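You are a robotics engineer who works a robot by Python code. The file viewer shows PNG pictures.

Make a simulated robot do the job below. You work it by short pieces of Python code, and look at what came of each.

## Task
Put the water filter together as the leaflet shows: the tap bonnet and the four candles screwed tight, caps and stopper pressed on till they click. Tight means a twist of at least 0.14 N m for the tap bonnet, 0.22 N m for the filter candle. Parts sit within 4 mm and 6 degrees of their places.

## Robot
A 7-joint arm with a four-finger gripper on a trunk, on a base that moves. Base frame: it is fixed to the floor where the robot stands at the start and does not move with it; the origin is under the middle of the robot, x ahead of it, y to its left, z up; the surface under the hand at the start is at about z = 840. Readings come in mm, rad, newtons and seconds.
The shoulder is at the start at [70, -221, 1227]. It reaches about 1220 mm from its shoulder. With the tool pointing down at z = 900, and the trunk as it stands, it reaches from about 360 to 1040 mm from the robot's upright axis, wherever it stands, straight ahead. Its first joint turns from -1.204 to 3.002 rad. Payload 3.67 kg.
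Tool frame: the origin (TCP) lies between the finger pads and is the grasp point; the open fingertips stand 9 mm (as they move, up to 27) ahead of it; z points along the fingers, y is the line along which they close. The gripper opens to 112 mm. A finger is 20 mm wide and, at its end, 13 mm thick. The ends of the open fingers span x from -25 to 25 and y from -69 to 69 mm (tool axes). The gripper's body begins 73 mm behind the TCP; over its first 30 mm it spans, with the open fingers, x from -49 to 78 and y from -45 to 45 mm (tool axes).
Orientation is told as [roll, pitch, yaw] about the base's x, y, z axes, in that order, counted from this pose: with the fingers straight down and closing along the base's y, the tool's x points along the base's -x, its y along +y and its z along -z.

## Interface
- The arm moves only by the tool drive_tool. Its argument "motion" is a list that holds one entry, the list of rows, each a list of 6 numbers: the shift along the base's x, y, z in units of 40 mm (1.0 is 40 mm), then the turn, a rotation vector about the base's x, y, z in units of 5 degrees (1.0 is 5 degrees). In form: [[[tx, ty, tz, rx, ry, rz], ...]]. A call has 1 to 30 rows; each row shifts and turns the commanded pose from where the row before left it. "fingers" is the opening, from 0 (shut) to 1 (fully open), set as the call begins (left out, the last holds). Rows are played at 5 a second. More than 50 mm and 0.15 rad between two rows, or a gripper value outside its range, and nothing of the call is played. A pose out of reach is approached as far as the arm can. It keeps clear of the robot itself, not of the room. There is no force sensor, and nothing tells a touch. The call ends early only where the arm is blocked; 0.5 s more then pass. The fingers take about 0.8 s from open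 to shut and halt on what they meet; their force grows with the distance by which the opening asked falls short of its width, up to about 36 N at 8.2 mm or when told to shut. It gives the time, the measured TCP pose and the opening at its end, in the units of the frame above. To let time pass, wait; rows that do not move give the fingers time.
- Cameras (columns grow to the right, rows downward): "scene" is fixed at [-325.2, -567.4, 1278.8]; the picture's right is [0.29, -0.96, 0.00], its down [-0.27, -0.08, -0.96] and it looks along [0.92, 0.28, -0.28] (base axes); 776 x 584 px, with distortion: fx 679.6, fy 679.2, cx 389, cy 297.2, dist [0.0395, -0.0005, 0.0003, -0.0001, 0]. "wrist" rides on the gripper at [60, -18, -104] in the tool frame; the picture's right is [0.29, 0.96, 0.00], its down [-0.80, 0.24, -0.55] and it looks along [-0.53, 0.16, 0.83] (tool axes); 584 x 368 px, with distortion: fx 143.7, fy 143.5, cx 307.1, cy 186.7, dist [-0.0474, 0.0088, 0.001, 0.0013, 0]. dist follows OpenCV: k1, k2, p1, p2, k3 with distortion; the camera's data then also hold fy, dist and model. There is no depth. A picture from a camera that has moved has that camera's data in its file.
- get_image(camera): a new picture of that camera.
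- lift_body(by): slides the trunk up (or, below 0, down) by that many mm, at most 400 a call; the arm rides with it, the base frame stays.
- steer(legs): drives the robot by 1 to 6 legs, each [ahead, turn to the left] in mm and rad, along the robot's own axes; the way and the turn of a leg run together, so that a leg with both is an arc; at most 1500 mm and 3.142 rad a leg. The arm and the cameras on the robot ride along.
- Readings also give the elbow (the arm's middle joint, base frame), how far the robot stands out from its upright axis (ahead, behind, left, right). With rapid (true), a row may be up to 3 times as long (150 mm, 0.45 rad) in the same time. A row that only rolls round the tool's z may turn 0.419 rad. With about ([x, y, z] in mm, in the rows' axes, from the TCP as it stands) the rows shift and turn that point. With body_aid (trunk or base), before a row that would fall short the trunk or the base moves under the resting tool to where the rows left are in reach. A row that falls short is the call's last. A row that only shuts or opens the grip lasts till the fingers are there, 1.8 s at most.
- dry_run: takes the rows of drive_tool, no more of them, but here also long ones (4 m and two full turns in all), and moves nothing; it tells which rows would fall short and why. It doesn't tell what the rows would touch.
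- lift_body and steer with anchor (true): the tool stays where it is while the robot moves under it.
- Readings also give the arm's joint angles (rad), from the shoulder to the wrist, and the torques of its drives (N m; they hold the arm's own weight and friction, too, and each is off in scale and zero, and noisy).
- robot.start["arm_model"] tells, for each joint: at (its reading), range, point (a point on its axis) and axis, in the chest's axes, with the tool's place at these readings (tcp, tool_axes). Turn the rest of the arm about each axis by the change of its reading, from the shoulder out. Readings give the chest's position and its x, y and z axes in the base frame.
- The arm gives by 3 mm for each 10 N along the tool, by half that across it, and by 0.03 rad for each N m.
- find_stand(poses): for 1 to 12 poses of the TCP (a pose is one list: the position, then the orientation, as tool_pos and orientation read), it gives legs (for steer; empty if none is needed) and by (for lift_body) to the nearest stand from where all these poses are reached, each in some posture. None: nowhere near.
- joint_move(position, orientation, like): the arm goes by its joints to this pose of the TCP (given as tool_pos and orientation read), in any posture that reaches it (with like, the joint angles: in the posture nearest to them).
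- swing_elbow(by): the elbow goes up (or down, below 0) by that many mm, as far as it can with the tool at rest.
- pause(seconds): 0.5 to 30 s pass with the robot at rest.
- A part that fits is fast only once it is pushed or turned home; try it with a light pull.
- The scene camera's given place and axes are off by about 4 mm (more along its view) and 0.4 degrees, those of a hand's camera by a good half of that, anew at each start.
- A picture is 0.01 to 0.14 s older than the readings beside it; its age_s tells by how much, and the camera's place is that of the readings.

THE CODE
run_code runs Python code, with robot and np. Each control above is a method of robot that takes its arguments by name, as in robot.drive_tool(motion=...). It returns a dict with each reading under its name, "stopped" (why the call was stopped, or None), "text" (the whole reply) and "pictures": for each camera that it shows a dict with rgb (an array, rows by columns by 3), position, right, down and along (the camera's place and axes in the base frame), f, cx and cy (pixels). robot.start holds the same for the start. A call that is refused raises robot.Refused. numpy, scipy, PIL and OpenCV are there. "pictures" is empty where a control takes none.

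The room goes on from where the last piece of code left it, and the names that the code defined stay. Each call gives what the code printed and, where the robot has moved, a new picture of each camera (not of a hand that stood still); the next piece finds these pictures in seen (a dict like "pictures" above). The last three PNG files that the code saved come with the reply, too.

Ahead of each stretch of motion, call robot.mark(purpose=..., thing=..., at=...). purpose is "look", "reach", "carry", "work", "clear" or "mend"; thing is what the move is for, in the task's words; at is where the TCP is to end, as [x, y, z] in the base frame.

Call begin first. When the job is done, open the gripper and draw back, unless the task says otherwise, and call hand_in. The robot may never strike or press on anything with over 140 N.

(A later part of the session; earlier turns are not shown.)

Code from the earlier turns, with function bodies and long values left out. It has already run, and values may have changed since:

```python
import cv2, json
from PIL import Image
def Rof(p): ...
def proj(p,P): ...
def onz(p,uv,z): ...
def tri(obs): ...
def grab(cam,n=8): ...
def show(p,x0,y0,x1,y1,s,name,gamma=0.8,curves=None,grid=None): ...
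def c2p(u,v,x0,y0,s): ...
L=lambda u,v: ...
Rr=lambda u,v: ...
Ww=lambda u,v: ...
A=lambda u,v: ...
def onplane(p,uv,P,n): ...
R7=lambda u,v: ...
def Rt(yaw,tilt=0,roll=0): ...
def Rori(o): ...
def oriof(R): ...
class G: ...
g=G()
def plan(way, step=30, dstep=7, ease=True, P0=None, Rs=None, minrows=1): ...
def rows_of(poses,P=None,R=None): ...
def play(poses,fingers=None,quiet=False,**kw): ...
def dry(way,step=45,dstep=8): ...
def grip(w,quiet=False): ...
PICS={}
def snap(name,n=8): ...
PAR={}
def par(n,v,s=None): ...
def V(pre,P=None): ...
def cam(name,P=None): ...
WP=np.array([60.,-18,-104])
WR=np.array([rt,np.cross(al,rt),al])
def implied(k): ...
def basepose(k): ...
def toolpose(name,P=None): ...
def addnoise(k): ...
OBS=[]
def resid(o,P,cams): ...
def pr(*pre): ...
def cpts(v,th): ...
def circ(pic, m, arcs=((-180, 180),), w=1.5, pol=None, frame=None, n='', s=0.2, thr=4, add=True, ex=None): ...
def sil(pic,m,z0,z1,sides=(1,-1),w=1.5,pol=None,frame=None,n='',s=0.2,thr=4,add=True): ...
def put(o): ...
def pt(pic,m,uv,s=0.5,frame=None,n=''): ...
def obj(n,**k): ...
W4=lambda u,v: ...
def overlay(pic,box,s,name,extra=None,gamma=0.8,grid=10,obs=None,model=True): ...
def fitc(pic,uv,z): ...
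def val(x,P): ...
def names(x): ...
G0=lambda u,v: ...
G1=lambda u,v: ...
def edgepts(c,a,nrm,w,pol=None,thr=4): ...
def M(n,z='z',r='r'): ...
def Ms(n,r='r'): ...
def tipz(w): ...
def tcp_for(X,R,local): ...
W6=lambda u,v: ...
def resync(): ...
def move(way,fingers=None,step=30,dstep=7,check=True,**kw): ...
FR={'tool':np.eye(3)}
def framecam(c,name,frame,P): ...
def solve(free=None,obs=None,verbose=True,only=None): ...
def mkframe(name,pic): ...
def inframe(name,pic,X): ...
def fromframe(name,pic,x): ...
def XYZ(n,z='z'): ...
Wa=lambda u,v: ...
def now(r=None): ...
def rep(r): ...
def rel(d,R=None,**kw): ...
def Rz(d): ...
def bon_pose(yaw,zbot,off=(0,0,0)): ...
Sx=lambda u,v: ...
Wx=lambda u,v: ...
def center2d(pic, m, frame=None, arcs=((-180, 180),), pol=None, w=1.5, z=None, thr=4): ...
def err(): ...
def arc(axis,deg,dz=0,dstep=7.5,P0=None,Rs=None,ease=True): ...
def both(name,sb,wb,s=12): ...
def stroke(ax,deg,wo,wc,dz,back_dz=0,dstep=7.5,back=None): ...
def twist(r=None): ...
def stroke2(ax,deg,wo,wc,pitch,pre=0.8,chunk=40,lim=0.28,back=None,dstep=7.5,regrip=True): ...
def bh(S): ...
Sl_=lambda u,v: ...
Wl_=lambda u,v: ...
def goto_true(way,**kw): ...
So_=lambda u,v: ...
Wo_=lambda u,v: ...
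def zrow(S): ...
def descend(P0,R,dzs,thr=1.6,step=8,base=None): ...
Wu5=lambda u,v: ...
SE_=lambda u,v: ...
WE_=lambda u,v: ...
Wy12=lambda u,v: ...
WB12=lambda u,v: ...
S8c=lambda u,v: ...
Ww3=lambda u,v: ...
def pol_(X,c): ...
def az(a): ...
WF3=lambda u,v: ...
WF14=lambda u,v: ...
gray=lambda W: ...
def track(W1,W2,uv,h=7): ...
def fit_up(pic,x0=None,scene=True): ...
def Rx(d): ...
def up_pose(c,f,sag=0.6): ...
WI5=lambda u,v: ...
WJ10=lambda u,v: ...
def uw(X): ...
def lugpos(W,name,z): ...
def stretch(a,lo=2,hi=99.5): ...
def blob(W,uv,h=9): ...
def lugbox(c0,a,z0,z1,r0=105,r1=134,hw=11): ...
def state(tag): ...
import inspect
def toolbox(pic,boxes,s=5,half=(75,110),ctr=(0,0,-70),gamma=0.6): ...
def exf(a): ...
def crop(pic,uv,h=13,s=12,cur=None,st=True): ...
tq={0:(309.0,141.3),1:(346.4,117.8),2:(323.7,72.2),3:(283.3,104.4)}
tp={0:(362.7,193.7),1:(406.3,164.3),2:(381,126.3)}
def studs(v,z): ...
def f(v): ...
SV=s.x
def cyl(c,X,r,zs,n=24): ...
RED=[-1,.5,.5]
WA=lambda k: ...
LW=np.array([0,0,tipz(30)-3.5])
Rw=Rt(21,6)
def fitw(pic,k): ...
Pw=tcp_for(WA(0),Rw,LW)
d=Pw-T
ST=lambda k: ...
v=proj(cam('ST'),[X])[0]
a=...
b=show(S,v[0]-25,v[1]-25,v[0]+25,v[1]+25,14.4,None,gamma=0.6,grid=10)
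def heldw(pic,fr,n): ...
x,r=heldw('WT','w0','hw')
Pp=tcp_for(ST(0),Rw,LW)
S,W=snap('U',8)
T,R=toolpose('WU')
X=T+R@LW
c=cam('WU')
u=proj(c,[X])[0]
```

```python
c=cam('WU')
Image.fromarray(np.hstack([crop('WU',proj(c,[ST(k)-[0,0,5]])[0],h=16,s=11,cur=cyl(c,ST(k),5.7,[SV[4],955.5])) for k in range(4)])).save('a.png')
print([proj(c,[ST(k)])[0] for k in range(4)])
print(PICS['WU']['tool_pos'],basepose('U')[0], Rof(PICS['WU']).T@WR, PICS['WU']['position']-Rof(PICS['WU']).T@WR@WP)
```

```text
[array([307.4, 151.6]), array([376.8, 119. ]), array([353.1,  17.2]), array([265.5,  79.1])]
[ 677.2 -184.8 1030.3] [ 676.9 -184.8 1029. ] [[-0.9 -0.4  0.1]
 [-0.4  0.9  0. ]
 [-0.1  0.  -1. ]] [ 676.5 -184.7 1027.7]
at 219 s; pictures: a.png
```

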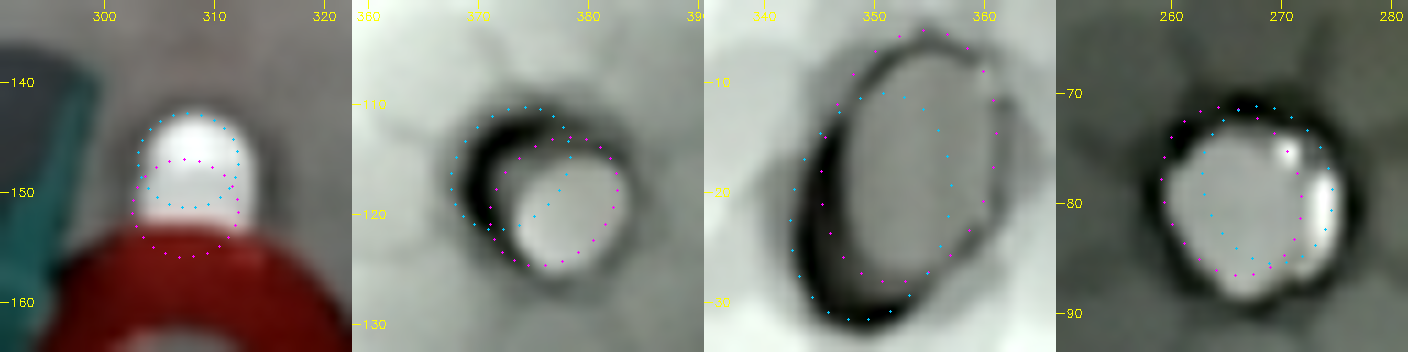

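```python
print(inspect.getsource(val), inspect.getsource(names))
par('sd.z',968); par('sd.r',5.0); par('sd.ro',5.9); par('sd.zf',955.5)
for k in range(4): obj(f'sd{k}',x=ST(k)[0],y=ST(k)[1])
SM=lambda k,z='sd.z',r='sd.r':[f'sd{k}.x',f'sd{k}.y',z,r]
for k in tq: pt('WQ',SM(k)[:3],tq[k],s=0.4,n=f'sd{k}')
for k in tp: pt('WP',SM(k)[:3],tp[k],s=0.5,n=f'sd{k}')
pt('WU',SM(1)[:3],(378.3,119.8),s=0.4,n='sd1c'); pt('WU',SM(2)[:3],(354,17.5),s=0.7,n='sd2c'); pt('WU',SM(3)[:3],(265.8,80.6),s=0.4,n='sd3c')
solve(only='QPU')
OBS[:]=[o for o in OBS if o['n'] not in('sd1c','sd2c','sd3c')]
for it in range(2):
    for k in (1,2,3): circ('WU',SM(k),pol=-1,w=1.5,n=f'sd{k}',thr=2)
    sil('WU',[f'sd0.x',f'sd0.y','sd.ro'],957,967,pol=-1,n='sd0s',thr=2)
    circ('WU',SM(0,'sd.zf','sd.ro'),((-70,70),),pol=-1,w=1.5,n='sd0b',thr=2)
    solve(only='QPU')
pr('sd','uc','nUp')
ST=lambda k:np.array([PAR[f'sd{k}.x'],PAR[f'sd{k}.y'],PAR['sd.z']])
cs=np.mean([ST(k) for k in range(4)],0); print(cs,[pol_(ST(k),cs) for k in range(4)])
c=cam('WU')
Image.fromarray(np.hstack([crop('WU',proj(c,[ST(k)-[0,0,5]])[0],h=16,s=11,cur=cyl(c,ST(k),PAR['sd.r'],[PAR['sd.z']])+cyl(c,ST(k),PAR['sd.ro'],[0,PAR['sd.zf']])[1:]) for k in range(4)])).save('a.png')
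```

```text
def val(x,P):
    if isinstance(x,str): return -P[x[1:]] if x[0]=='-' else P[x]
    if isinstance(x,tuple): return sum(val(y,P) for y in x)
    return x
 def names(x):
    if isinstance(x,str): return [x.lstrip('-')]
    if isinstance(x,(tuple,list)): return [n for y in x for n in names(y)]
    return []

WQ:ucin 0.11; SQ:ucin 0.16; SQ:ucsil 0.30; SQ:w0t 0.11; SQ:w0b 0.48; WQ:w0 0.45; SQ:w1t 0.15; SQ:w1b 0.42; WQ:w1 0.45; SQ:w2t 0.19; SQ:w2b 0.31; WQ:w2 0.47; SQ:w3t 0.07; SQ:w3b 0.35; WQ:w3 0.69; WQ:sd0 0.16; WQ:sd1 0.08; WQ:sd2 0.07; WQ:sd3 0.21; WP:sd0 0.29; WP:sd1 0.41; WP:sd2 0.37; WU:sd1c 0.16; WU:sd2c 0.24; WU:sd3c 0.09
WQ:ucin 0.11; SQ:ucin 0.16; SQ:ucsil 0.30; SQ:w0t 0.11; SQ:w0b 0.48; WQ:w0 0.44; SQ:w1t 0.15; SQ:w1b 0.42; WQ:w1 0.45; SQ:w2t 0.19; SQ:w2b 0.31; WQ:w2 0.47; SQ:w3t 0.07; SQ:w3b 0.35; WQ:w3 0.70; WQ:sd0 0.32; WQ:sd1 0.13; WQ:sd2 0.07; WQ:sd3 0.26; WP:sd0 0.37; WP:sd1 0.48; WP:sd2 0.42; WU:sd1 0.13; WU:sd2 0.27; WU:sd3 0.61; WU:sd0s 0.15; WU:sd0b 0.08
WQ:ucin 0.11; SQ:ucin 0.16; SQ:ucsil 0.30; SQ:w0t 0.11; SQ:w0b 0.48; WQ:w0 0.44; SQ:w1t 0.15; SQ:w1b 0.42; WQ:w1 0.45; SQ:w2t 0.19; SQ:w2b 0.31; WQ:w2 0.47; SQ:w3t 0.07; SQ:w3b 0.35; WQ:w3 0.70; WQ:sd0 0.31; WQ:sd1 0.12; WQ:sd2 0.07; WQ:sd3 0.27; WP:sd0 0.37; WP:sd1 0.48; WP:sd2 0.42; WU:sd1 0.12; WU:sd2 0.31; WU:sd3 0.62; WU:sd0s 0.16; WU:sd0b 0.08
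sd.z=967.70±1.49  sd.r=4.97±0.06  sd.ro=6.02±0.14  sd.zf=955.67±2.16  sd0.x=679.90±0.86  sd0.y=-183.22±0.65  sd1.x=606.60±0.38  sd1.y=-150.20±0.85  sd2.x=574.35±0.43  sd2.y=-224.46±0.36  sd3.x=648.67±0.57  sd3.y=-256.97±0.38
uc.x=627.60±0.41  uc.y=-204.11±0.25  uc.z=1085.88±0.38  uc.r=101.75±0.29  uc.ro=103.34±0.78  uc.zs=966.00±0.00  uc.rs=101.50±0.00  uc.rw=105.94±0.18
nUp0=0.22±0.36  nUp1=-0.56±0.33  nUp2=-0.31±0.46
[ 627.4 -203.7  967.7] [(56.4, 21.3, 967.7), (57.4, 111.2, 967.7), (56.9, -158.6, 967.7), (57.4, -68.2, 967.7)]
at 219 s; pictures: a.png
```

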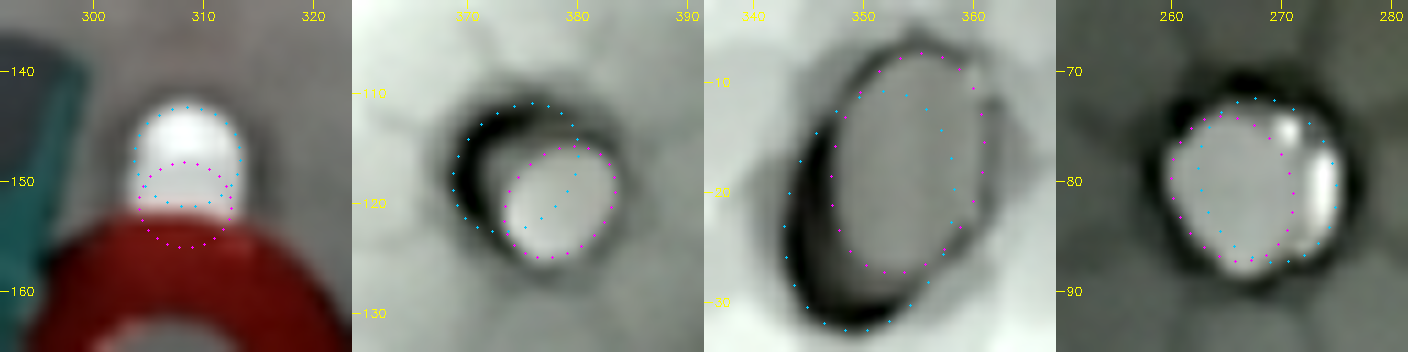

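```python
def square():
    A=np.array([ST(k)[:2] for k in range(4)]); z=A[:,0]+1j*A[:,1]; c0=z.mean(); w=np.mean((z-c0)*(1j**-np.arange(4)))
    q=c0+w*1j**np.arange(4); return np.c_[q.real,q.imag,np.full(4,PAR['sd.z'])]
print(square())
LWm=np.array([0.2,0.2,23.5])
T,R=toolpose('WU'); X=T+R@LWm; tgt=np.array([680.5,-183.1,967.7+4.5]); d=tgt-X; print(d)
rel(d,step=14)
S,W=snap('V',8); addnoise('V')
T,R=toolpose('WV'); X=T+R@LWm; c=cam('WV'); print(X)
u=proj(c,[X])[0]
def lookw(pic,k,L):
    T,R=toolpose(pic); X=T+R@L; c=cam(pic); u=proj(c,[X])[0]; print('washer',X,'stud',ST(k))
    a=crop(pic,u-[0,3],h=22,s=16,cur=cyl(c,X,7,[X[2]+1.3])+cyl(c,ST(k),5,[0,PAR['sd.z']])[1:]); b=crop(pic,u-[0,3],h=22,s=16)
    Image.fromarray(np.hstack([a,b])).save('a.png')
lookw('WV',0,LWm)
```

```text
[[ 680.5 -182.9  967.7]
 [ 606.6 -150.6  967.7]
 [ 574.3 -224.5  967.7]
 [ 648.2 -256.8  967.7]]
[  1.4   1.2 -33.1]
t 220.5 pos [ 678.3 -185.5  996.4] err [-0.  -0.2  3.1] rot err [0.12, 0.08, 0.19] open 28.4 stopped None
   q [2.119, 0.611, 0.607, 2.012, 1.686, 0.771, -2.342] tq [39.05, -6.63, 13.95, -2.25, -0.16, 0.37, 0.01] elbow [458.2, -499.5, 1532.4] chest z 1327.3
[ 680.3 -184.5  973. ]
washer [ 680.3 -184.5  973. ] stud [ 679.9 -183.2  967.7]
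at 221 s; pictures: scene, wrist, a.png
```

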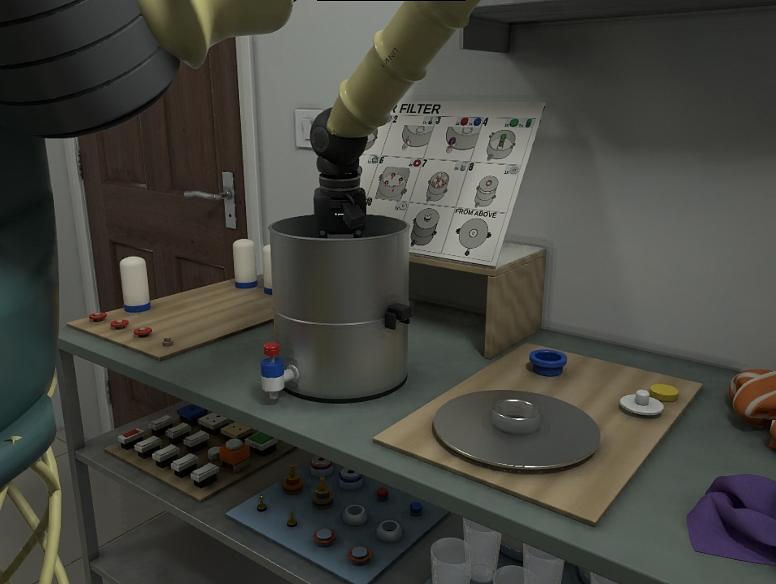

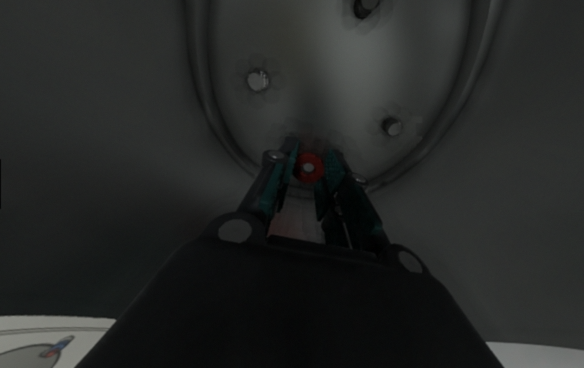

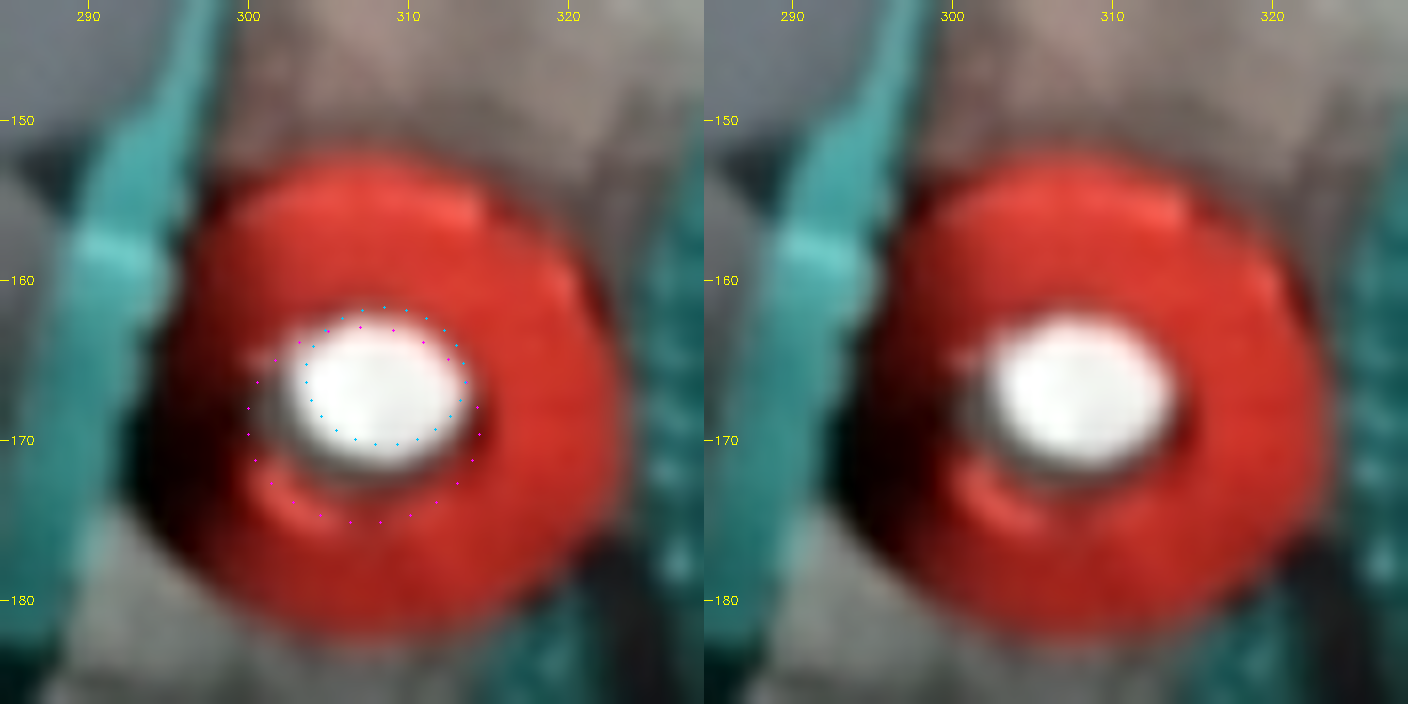

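```python
for it in range(2):
    for k in (1,): circ('WV',SM(k),pol=-1,w=1.5,n=f'sd{k}',thr=2)
    circ('WV',SM(3),pol=-1,w=1.5,n='sd3',thr=2,s=0.4)
    circ('WV',[f'sd0.x',f'sd0.y',('sd.z',-1.0),'sd.ro'],((200,290),(150,200)),pol=-1,w=1.5,n='sd0t',thr=2)
    solve(only='V')
pr('sd','nVp'); print(square())
T,R=toolpose('WV'); X=T+R@LWm; tgt=(ST(0)+square()[0])/2; d=tgt-X; print(X,d)
P0=g.P+[d[0],d[1],0]
descend(P0,g.R,[-2,d[2]-4.0],thr=1.5,step=5)
S,W=snap('W',8); addnoise('W'); lookw('WW',0,LWm)
```

```text
WV:sd1 0.19; WV:sd3 0.66; WV:sd0t 0.32
WV:sd1 0.30; WV:sd3 0.39; WV:sd0t 0.35
sd.z=969.29±1.20  sd.r=4.95±0.05  sd.ro=5.79±0.12  sd.zf=954.17±1.53  sd0.x=680.04±0.66  sd0.y=-183.41±0.49  sd1.x=606.33±0.32  sd1.y=-151.19±0.70  sd2.x=574.43±0.40  sd2.y=-224.78±0.31  sd3.x=648.11±0.46  sd3.y=-256.93±0.34
nVp0=0.19±0.29  nVp1=0.35±0.28  nVp2=-0.31±0.38
[[ 680.1 -183.3  969.3]
 [ 606.4 -151.2  969.3]
 [ 574.4 -224.9  969.3]
 [ 648.  -256.9  969.3]]
[ 680.5 -184.1  972.7] [-0.4  0.8 -3.4]
-2 pos [ 679.1 -184.4  993.8] err [1.2 0.1 2.5] give -0.6 rot [0.11, 0.08, 0.1] tq [38.1, -6.94, 14.95, -2.64, -0.05, 0.36, 0.08] 28.4 None
-7.3808699426055 pos [ 678.4 -184.8  988.1] err [ 0.5 -0.2  2.2] give -0.9 rot [0.11, 0.1, 0.09] tq [38.85, -7.37, 13.0, -1.98, -0.12, 0.21, 0.04] 28.4 None
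washer [ 680.4 -183.7  964.7] stud [ 680.  -183.4  969.3]
at 222 s; pictures: scene, wrist, a.png
```

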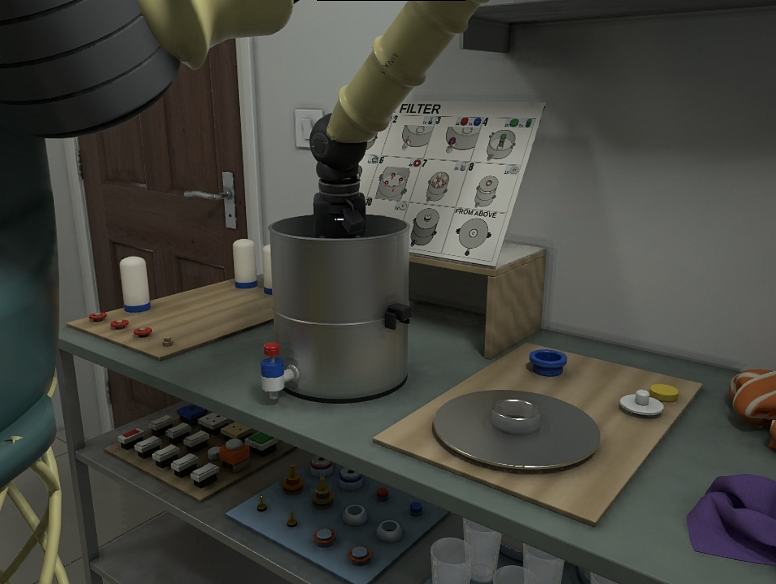

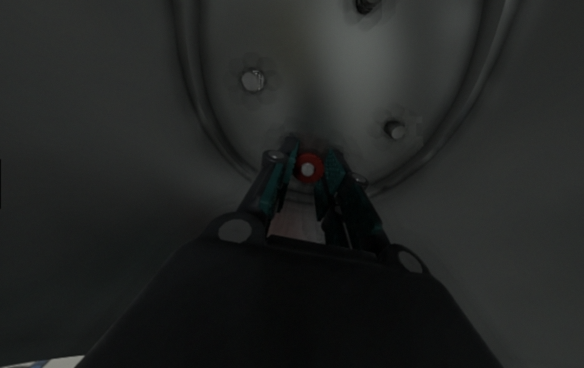

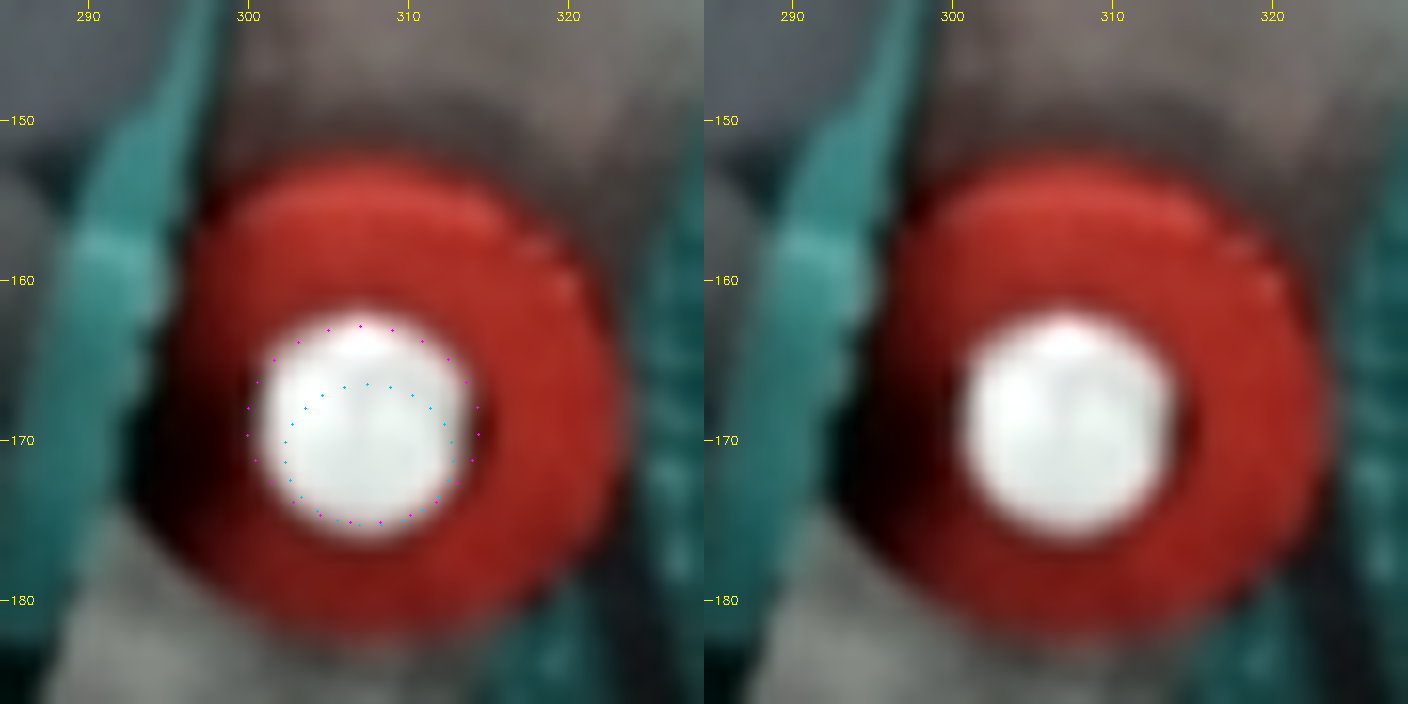

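```python
rel([0,0,-2],quiet=True)
robot.mark(purpose='clear',thing='red washer',at=[665,-189,1040])
grip(44,quiet=True)
move([(g.P+[0,0,16],g.R),(g.P+[-12,-5,55],g.R)],step=25)
S,W=snap('X',8); addnoise('X'); c=cam('WX')
u=proj(c,[ST(0)-[0,0,8]])[0]
cur=cyl(c,ST(0),15.7,[958.5])+cyl(c,ST(0),5,[0,PAR['sd.z']])[1:]
Image.fromarray(np.hstack([crop('WX',u,h=22,s=16,cur=cur),crop('WX',u,h=22,s=16)])).save('a.png')
```

```text
t 224.3 pos [ 666.3 -188.6 1040.9] err [0.4 1.  2. ] rot err [0.2, 0.0, 0.22] open 43.8 stopped None
   q [2.199, 0.642, 0.614, 2.059, 1.74, 0.815, -2.37] tq [36.05, -7.89, 13.56, -3.07, 0.06, 0.37, -0.05] elbow [436.2, -517.4, 1554.0] chest z 1327.6
at 224 s; pictures: scene, wrist, a.png
```

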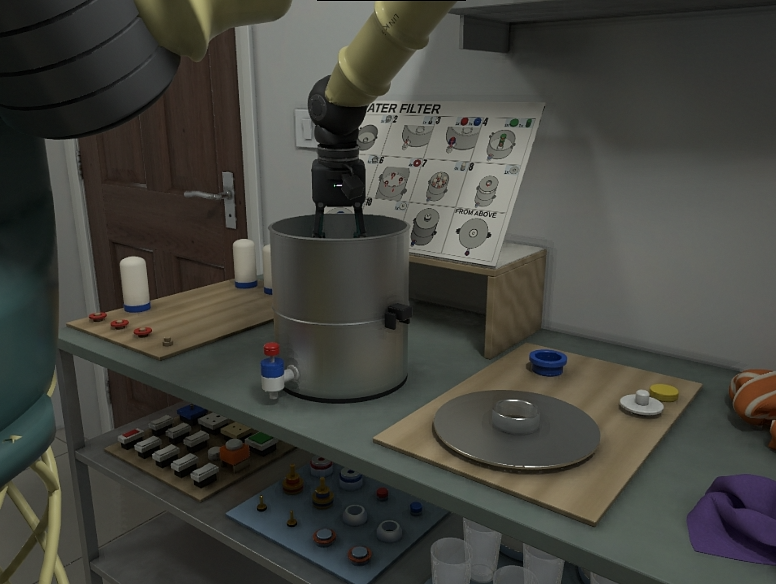

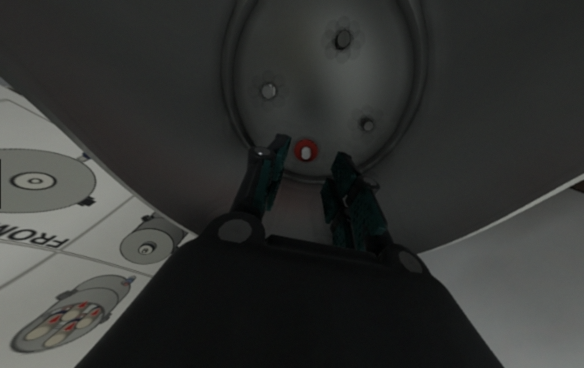

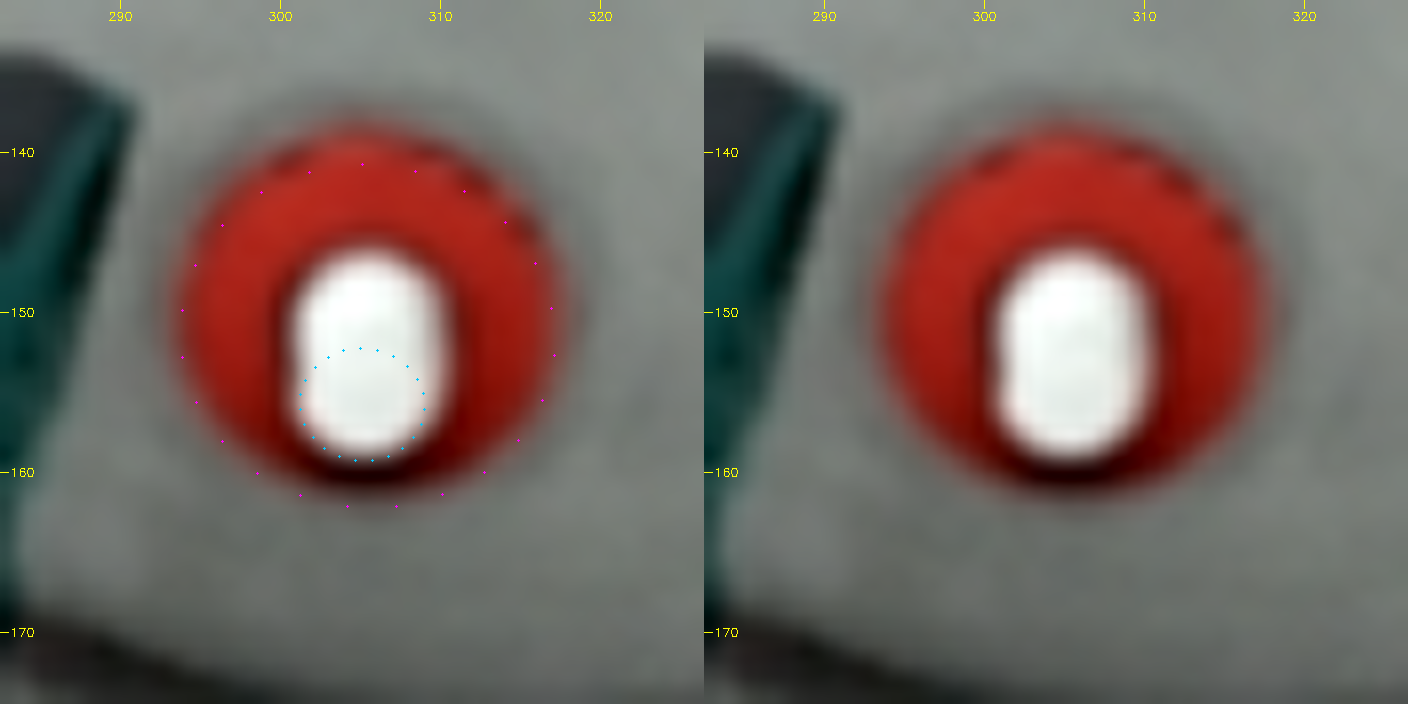

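```python
for k in (1,2): circ('WX',SM(k),pol=-1,w=1.5,n=f'sd{k}',thr=2,s=0.3)
circ('WX',SM(3),pol=-1,w=1.5,n='sd3',thr=2,s=0.4)
circ('WX',[f'sd0.x',f'sd0.y',('sd.z',-1.0),'sd.ro'],((110,250),),pol=-1,w=1.5,n='sd0t',thr=2)
solve(only='X'); pr('sd'); print(square())
def yawof(R): return np.degrees(np.arctan2(-R[1,0],-R[0,0]))
def path(pts,y0,y1,t0=6,t1=6,f0=0.,f1=1.):
    P=[g.P]+[np.array(p,float) for p in pts]; L=np.r_[0,np.cumsum(np.linalg.norm(np.diff(P,axis=0),axis=1))]; f=np.clip((L/L[-1]-f0)/(f1-f0),0,1)
    return [(p,Rt(y0+(y1-y0)*a,t0+(t1-t0)*a)) for p,a in zip(P[1:],f[1:])]
def to_washer(k,y0,y1,name):
    global Rw
    Rw=Rt(y1,6); Pw=tcp_for(WA(k),Rw,LW)
    robot.mark(purpose='reach',thing='red washer',at=Pw.round().tolist())
    P=g.P; c=np.array([627.4,-204.])
    pts=[np.r_[P[:2]*0.6+c*0.4,1125],[645,-120,1150],[655,0,1135],Pw+[-8,-45,130],Pw+[0,-4,55],Pw+[0,0,22]]
    goto_true(path(pts,y0,y1,f1=0.93),fingers=44,step=40)
    S,W=snap(name,6); addnoise(name); fitw('W'+name,k)
    T,R=toolpose('W'+name); print('washer in tool',R.T@(WA(k)-T),WA(k))
    u=proj(cam('W'+name),[WA(k)])[0]
    show(W,u[0]-45,u[1]-40,u[0]+45,u[1]+40,8,'a.png',gamma=0.6,grid=10,curves=cyl(cam('W'+name),WA(k),15.7,[PAR['w.zt']]))
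to_washer(1,21,-68.7,'Y')
```

```text
WX:sd1 0.19; WX:sd2 0.19; WX:sd3 0.51; WX:sd0t 0.07
sd.z=969.55±1.19  sd.r=4.92±0.05  sd.ro=5.75±0.12  sd.zf=954.35±1.49  sd0.x=679.74±0.62  sd0.y=-183.58±0.46  sd1.x=606.25±0.29  sd1.y=-151.54±0.66  sd2.x=574.52±0.37  sd2.y=-224.91±0.28  sd3.x=647.92±0.43  sd3.y=-256.91±0.32
[[ 679.8 -183.5  969.5]
 [ 606.4 -151.6  969.5]
 [ 574.5 -225.   969.5]
 [ 647.9 -256.9  969.5]]
t 228.2 pos [671.8 205.8 902.4] err [0.8 0.9 2.9] rot err [-0.14, -0.17, 0.18] open 43.8 stopped None
   q [1.918, -0.22, 0.7, 1.536, 2.061, 0.805, -0.557] tq [44.11, 8.08, 10.05, -6.38, -0.2, 0.35, 0.03] elbow [552.3, -84.9, 1472.8] chest z 1326.1
WY:w1t 0.13; WY:w1b 0.12; WY:w1p 0.52
washer in tool [ 2.5  0.  46.1] [672.4 203.6 856.1]
at 228 s; pictures: scene, wrist, a.png
```

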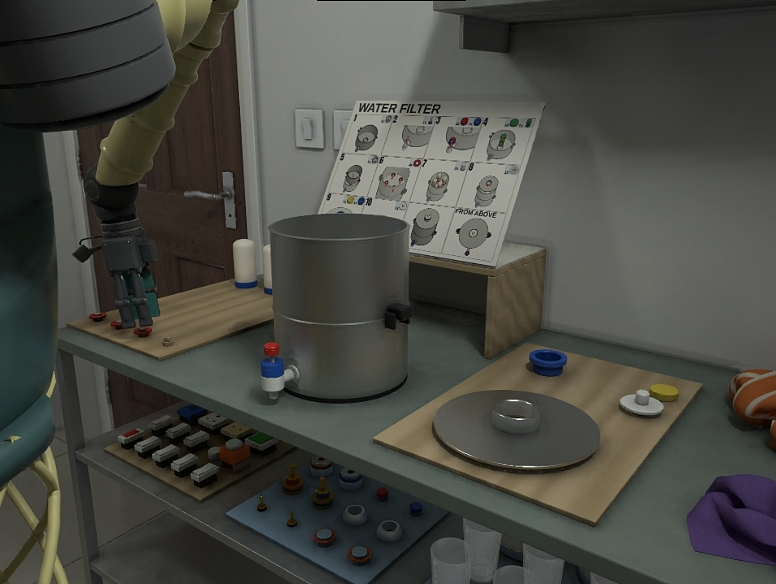

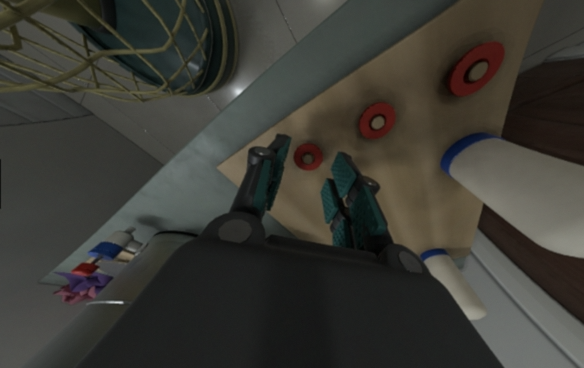

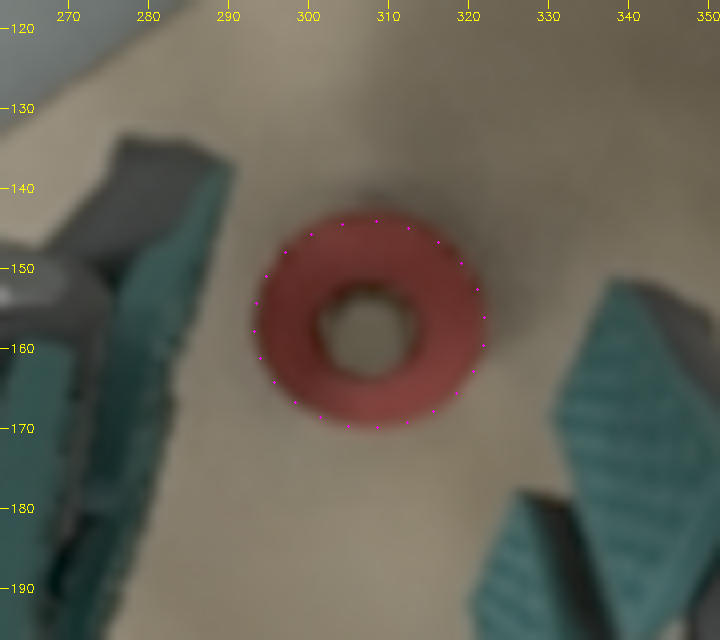

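```python
def pick_carry(k,s,yaw,pic,name):
    T,R=toolpose(pic); Pw=tcp_for(WA(k),Rw,LW); rel(Pw-T,step=14,quiet=True)
    r=grip(26.5,quiet=True); print('grip',r['opening'])
    if not 27.3<r['opening']<31: raise RuntimeError('grip')
    tg=square()[s]; Pp=tcp_for(tg,Rw,LW)
    robot.mark(purpose='carry',thing='red washer',at=(Pp-[0,0,6]).round().tolist())
    P=now()[0]; c=np.array([627.4,-204.]); Pi=Pp[:2]*0.85+c*0.15
    pts=[P+[0,0,22],P+[-5,-25,110],[660,40,1125],[650,-70,1150],np.r_[Pi[0],Pi[1]+25,1145],np.r_[Pi,1100],Pp+[0,0,40],Pp+[0,0,7]]
    goto_true([(p,Rw) for p in pts],step=36)
    return lookstud(s,name)
def lookstud(s,name):
    S,W=snap(name,6); addnoise(name); pic='W'+name
    T,R=toolpose(pic); X=T+R@LW
    uv,r=center2d(pic,[X[0],X[1],X[2],15.7],arcs=((-45,45),(150,215)),pol=RED,w=2.5,thr=2)
    print('outer fit',R.T@(XYZ('tmp')-T),r)
    lookw(pic,s,LWm)
pick_carry(1,3,-68.7,'WY','Z')
```

```text
grip 28.9
t 234.4 pos [ 644.8 -253.1 1000.6] err [-0.2  1.5  2.2] rot err [0.14, -0.3, -0.15] open 28.9 stopped None
   q [2.248, 0.555, 0.407, 2.066, 1.745, 0.759, -0.824] tq [36.19, -7.23, 10.84, -3.18, -0.14, 0.48, 0.02] elbow [440.9, -482.9, 1580.3] chest z 1327.1
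outer fit [-1.   0.4 23.6] 17.469496280541197
washer [ 645.9 -255.1  977.2] stud [ 647.9 -256.9  969.5]
at 234 s; pictures: scene, wrist, a.png
```

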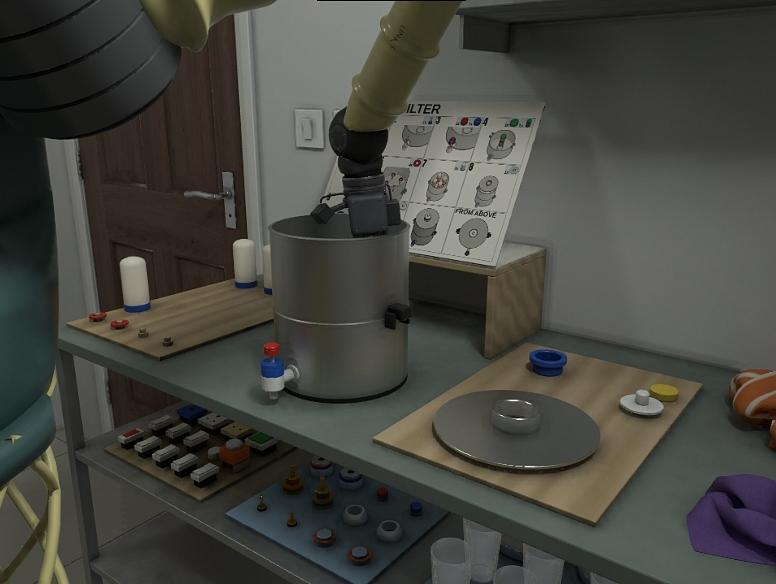

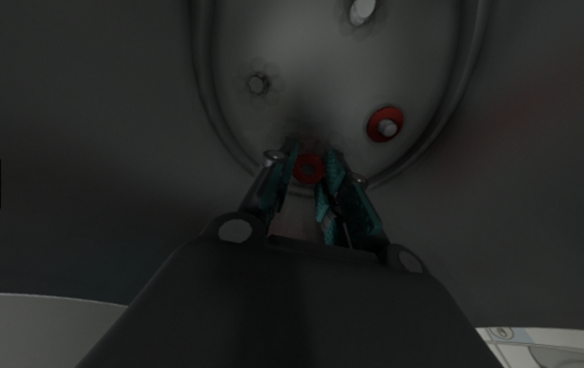

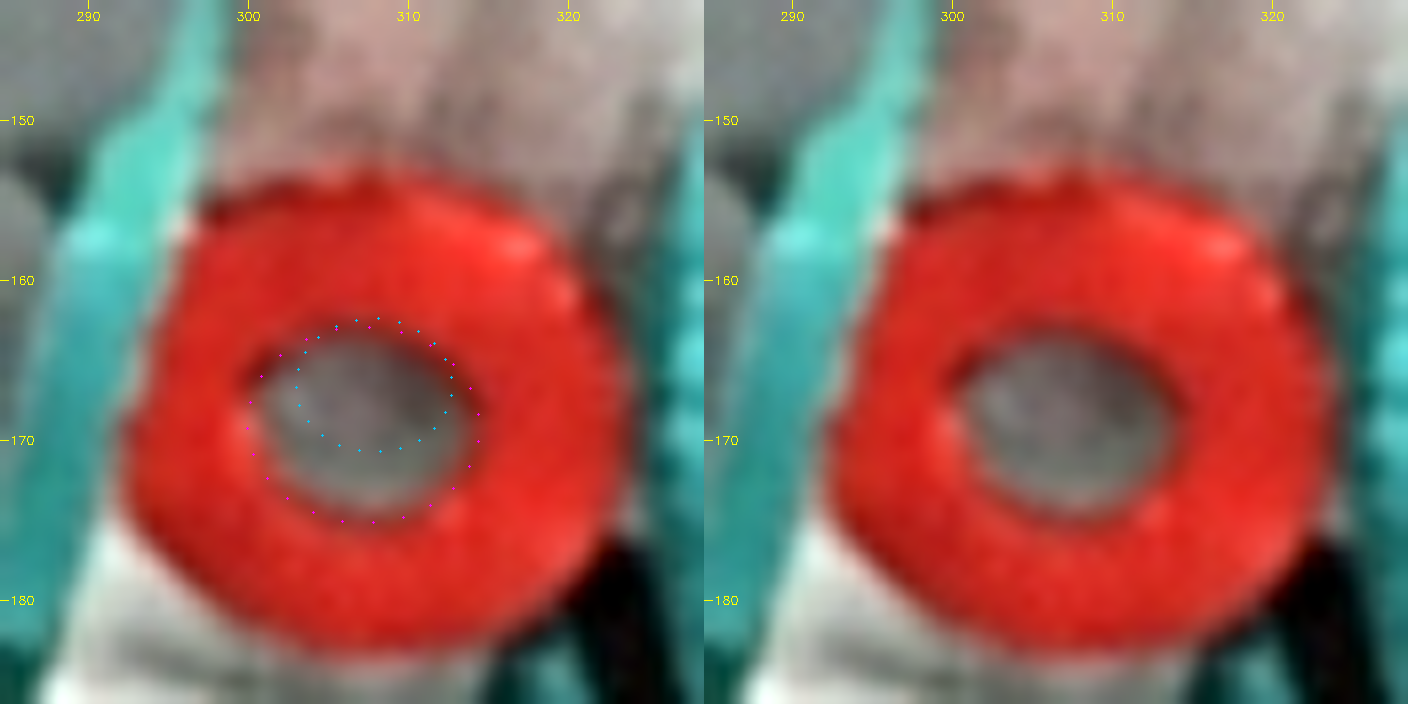

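```python
def allstuds(pic):
    c=cam(pic)
    Image.fromarray(np.hstack([crop(pic,proj(c,[ST(k)-[0,0,5]])[0],h=20,s=9,cur=cyl(c,ST(k),PAR['sd.r'],[PAR['sd.z']])+cyl(c,ST(k),PAR['sd.ro'],[0,PAR['sd.zf']])[1:]) for k in range(4)])).save('b.png')
allstuds('WZ')
W=PICS['WZ']; 
for i in range(3): W['rgb']=(W['rgb']*(i+1)+grab('wrist',8)['rgb'])/(i+2)
c=cam('WZ'); p=W['rgb'][158:180,296:318]; p=p[...,1]; 
a=cv2.resize(np.clip((p-22)/(40-22),0,1)*255,None,fx=30,fy=30,interpolation=cv2.INTER_CUBIC); print(p[5:17,4:18].round(0))
Image.fromarray(np.clip(a,0,255).astype(np.uint8)).save('a.png')
```

```text
[[ 6.  6.  6.  6.  6.  6.  6.  6.  6.  6.  6.  7.  7.  6.]
 [ 6.  6.  6.  7.  8.  9.  9.  9.  8.  7.  5.  5.  6.  6.]
 [ 5.  4.  6.  8. 11. 12. 11. 11. 10.  8.  6.  5.  5.  5.]
 [ 4.  5. 10. 12. 13. 13. 12. 11. 11.  9.  8.  7.  6.  5.]
 [ 6. 10. 13. 15. 14. 13. 13. 12. 11. 10.  9.  8.  8.  6.]
 [10. 12. 14. 16. 15. 14. 14. 13. 12. 11.  9.  9. 10.  8.]
 [12. 12. 12. 15. 15. 14. 14. 14. 13. 12. 11. 10. 11. 10.]
 [11. 11. 12. 13. 13. 13. 14. 14. 13. 12. 13. 12. 12. 10.]
 [ 9.  9. 12. 13. 13. 14. 14. 14. 14. 13. 13. 13. 12. 10.]
 [ 7.  8. 11. 13. 14. 15. 15. 15. 14. 14. 14. 13. 11.  8.]
 [ 7.  7.  8. 10. 12. 14. 15. 15. 16. 15. 14. 12.  9.  7.]
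 [ 5.  6.  7.  7.  8. 10. 12. 13. 14. 13. 11.  9.  9.  9.]]
at 234 s; pictures: b.png, a.png
```

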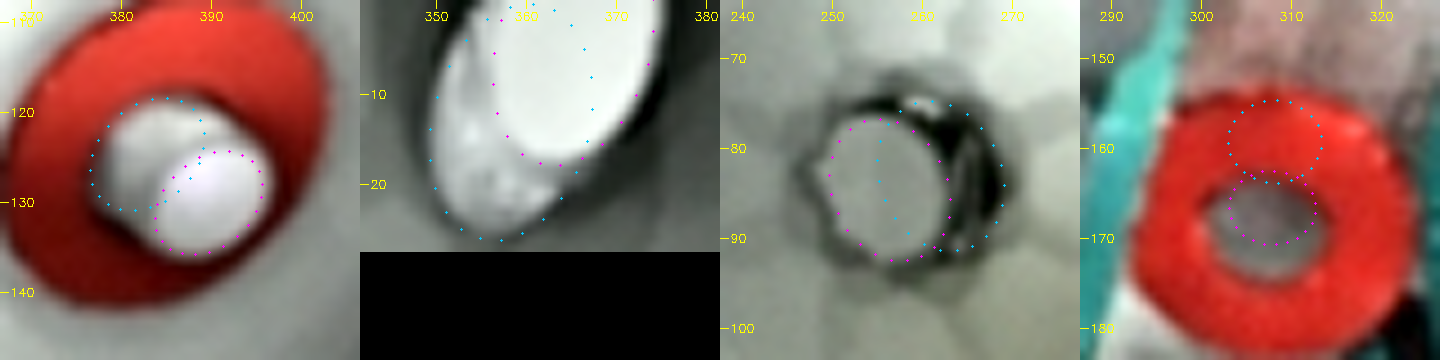

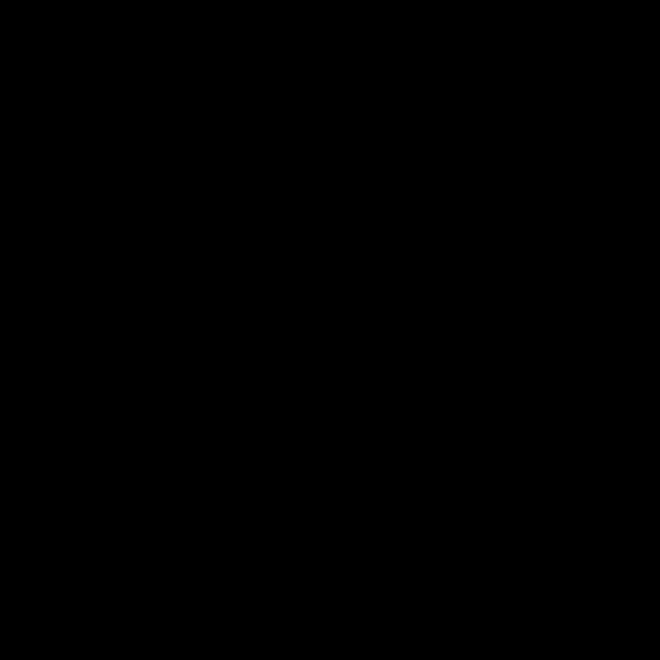

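```python
def fitstuds(pic,tops=(),bright=()):
    for it in range(2):
        for k in tops: circ(pic,SM(k),pol=-1,w=1.5,n=f'sd{k}',thr=1.5,s=0.3)
        for k in bright: circ(pic,[f'sd{k}.x',f'sd{k}.y',('sd.z',-1.0),'sd.ro'],((110,250),),pol=-1,w=1.5,n=f'sd{k}t',thr=2,s=0.3)
        solve(only=[pic[1:]],verbose=it==1)
    pr('sd',f'n{pic[1:]}p'); print(square())
fitstuds('WZ',tops=(2,),bright=(0,1))
def lower_w(s,pic,L,name):
    T,R=toolpose(pic); X=T+R@L; tgt=(ST(s)+square()[s])/2; d=tgt-X; print('washer',X,'shift',d)
    P0=g.P+[d[0],d[1],0]
    rr=descend(P0,g.R,[d[2]+3],thr=1.5,step=6)
    P,Rn=now(); X=P+Rn@L+V(f'n{pic[1:]}p')*0; e=tgt-X; print('left',e)
    if np.hypot(*e[:2])>0.8: P0=P0+[e[0]*.7,e[1]*.7,0]
    rr=descend(P0,g.R,[d[2]-6.0],thr=1.5,step=5)
    S,W=snap(name,8); addnoise(name); lookw('W'+name,s,L)
lower_w(3,'WZ',np.array([-0.3,0.4,23.2]),'aa')
```

```text
WZ:sd2 0.24; WZ:sd0t 0.09; WZ:sd1t 0.07
sd.z=969.79±0.98  sd.r=4.92±0.04  sd.ro=5.56±0.10  sd.zf=953.39±1.24  sd0.x=679.85±0.52  sd0.y=-183.47±0.36  sd1.x=606.18±0.26  sd1.y=-151.62±0.53  sd2.x=574.50±0.33  sd2.y=-224.88±0.24  sd3.x=647.81±0.37  sd3.y=-256.85±0.31
nZp0=0.27±0.26  nZp1=-0.13±0.33  nZp2=-0.38±0.31
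[[ 679.7 -183.4  969.8]
 [ 606.3 -151.6  969.8]
 [ 574.4 -225.   969.8]
 [ 647.8 -256.8  969.8]]
washer [ 646.5 -255.6  977.1] shift [ 1.3 -1.2 -7.3]
-4.344156309111327 pos [ 647.4 -254.8  995.5] err [1.1 1.  1.5] give -0.7 rot [0.2, -0.27, -0.17] tq [37.21, -7.74, 10.67, -2.97, -0.14, 0.59, 0.01] 28.9 None
left [-1.   0.2 -2.6]
-13.344156309111327 pos [ 646.4 -255.2  986.6] err [0.7 0.5 1.6] give 0.2 rot [0.17, -0.26, -0.13] tq [37.42, -7.73, 11.27, -2.4, -0.25, 0.37, 0.04] 28.5 None
washer [ 647.8 -257.5  963.6] stud [ 647.8 -256.9  969.8]
at 236 s; pictures: scene, wrist, a.png
```

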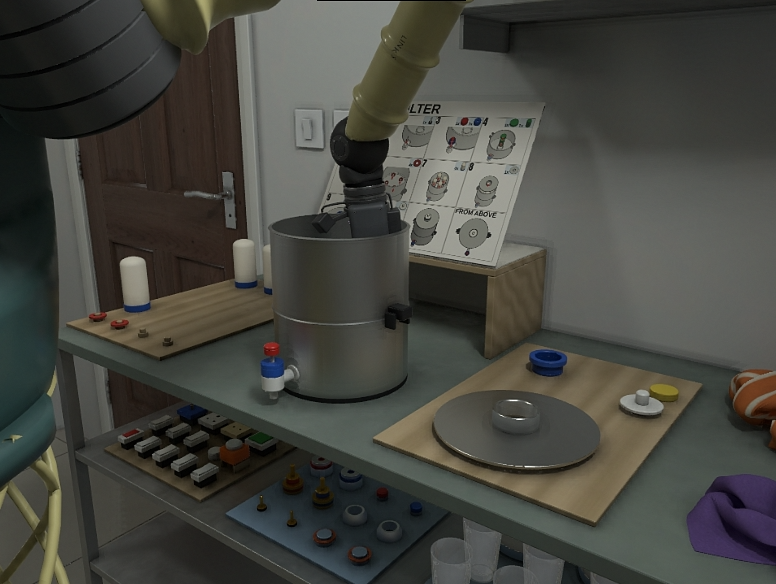

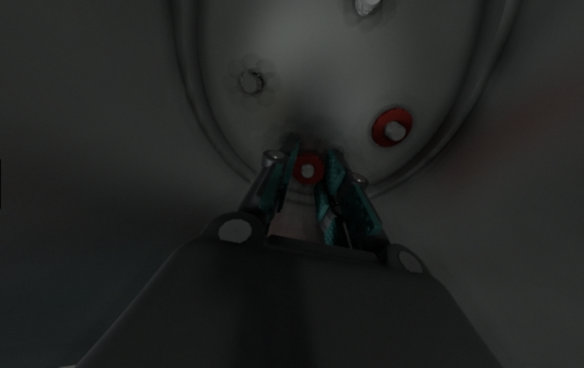

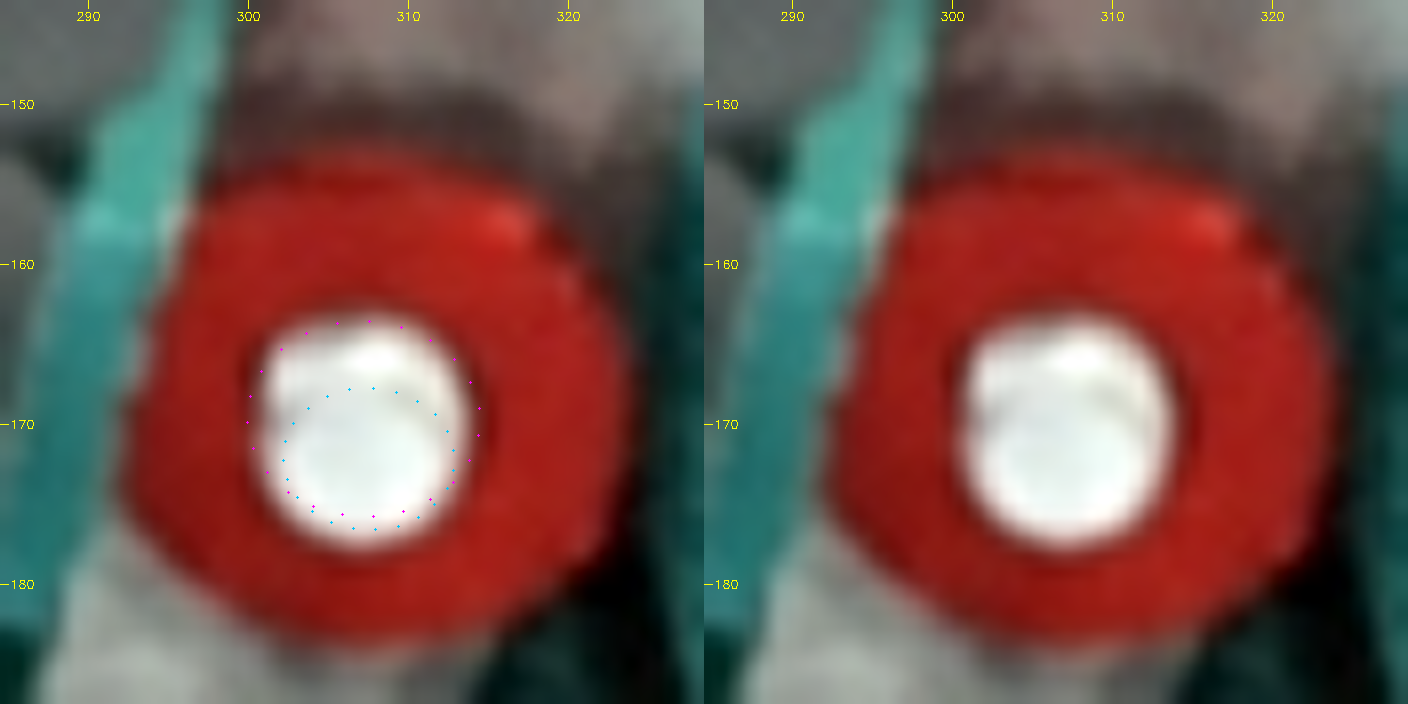

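```python
def release_w(s,name):
    c0=np.array([627.2,-204.2]); P=g.P; inw=(c0-P[:2])/np.linalg.norm(c0-P[:2])
    robot.mark(purpose='clear',thing='red washer',at=np.r_[P[:2]+inw*13,1042].round().tolist())
    grip(44,quiet=True)
    move([(P+[0,0,16],g.R),(P+np.r_[inw*13,55],g.R)],step=25)
    S,W=snap(name,6); addnoise(name); allstuds('W'+name)
release_w(3,'ab')
a=show(PICS['SQ'],110,225,310,320,7,'a.png',grid=10)
show(PICS['SE'],210,215,340,315,9,'c.png',grid=10)
```

```text
t 237.5 pos [ 642.1 -242.9 1043.1] err [0.8 0.5 3.1] rot err [0.18, -0.26, -0.18] open 44.2 stopped None
   q [2.313, 0.567, 0.438, 2.091, 1.806, 0.815, -0.85] tq [36.1, -8.45, 11.33, -4.8, 0.01, 0.62, 0.01] elbow [420.7, -488.8, 1604.5] chest z 1326.9
at 238 s; pictures: scene, wrist, b.png, a.png, c.png
```

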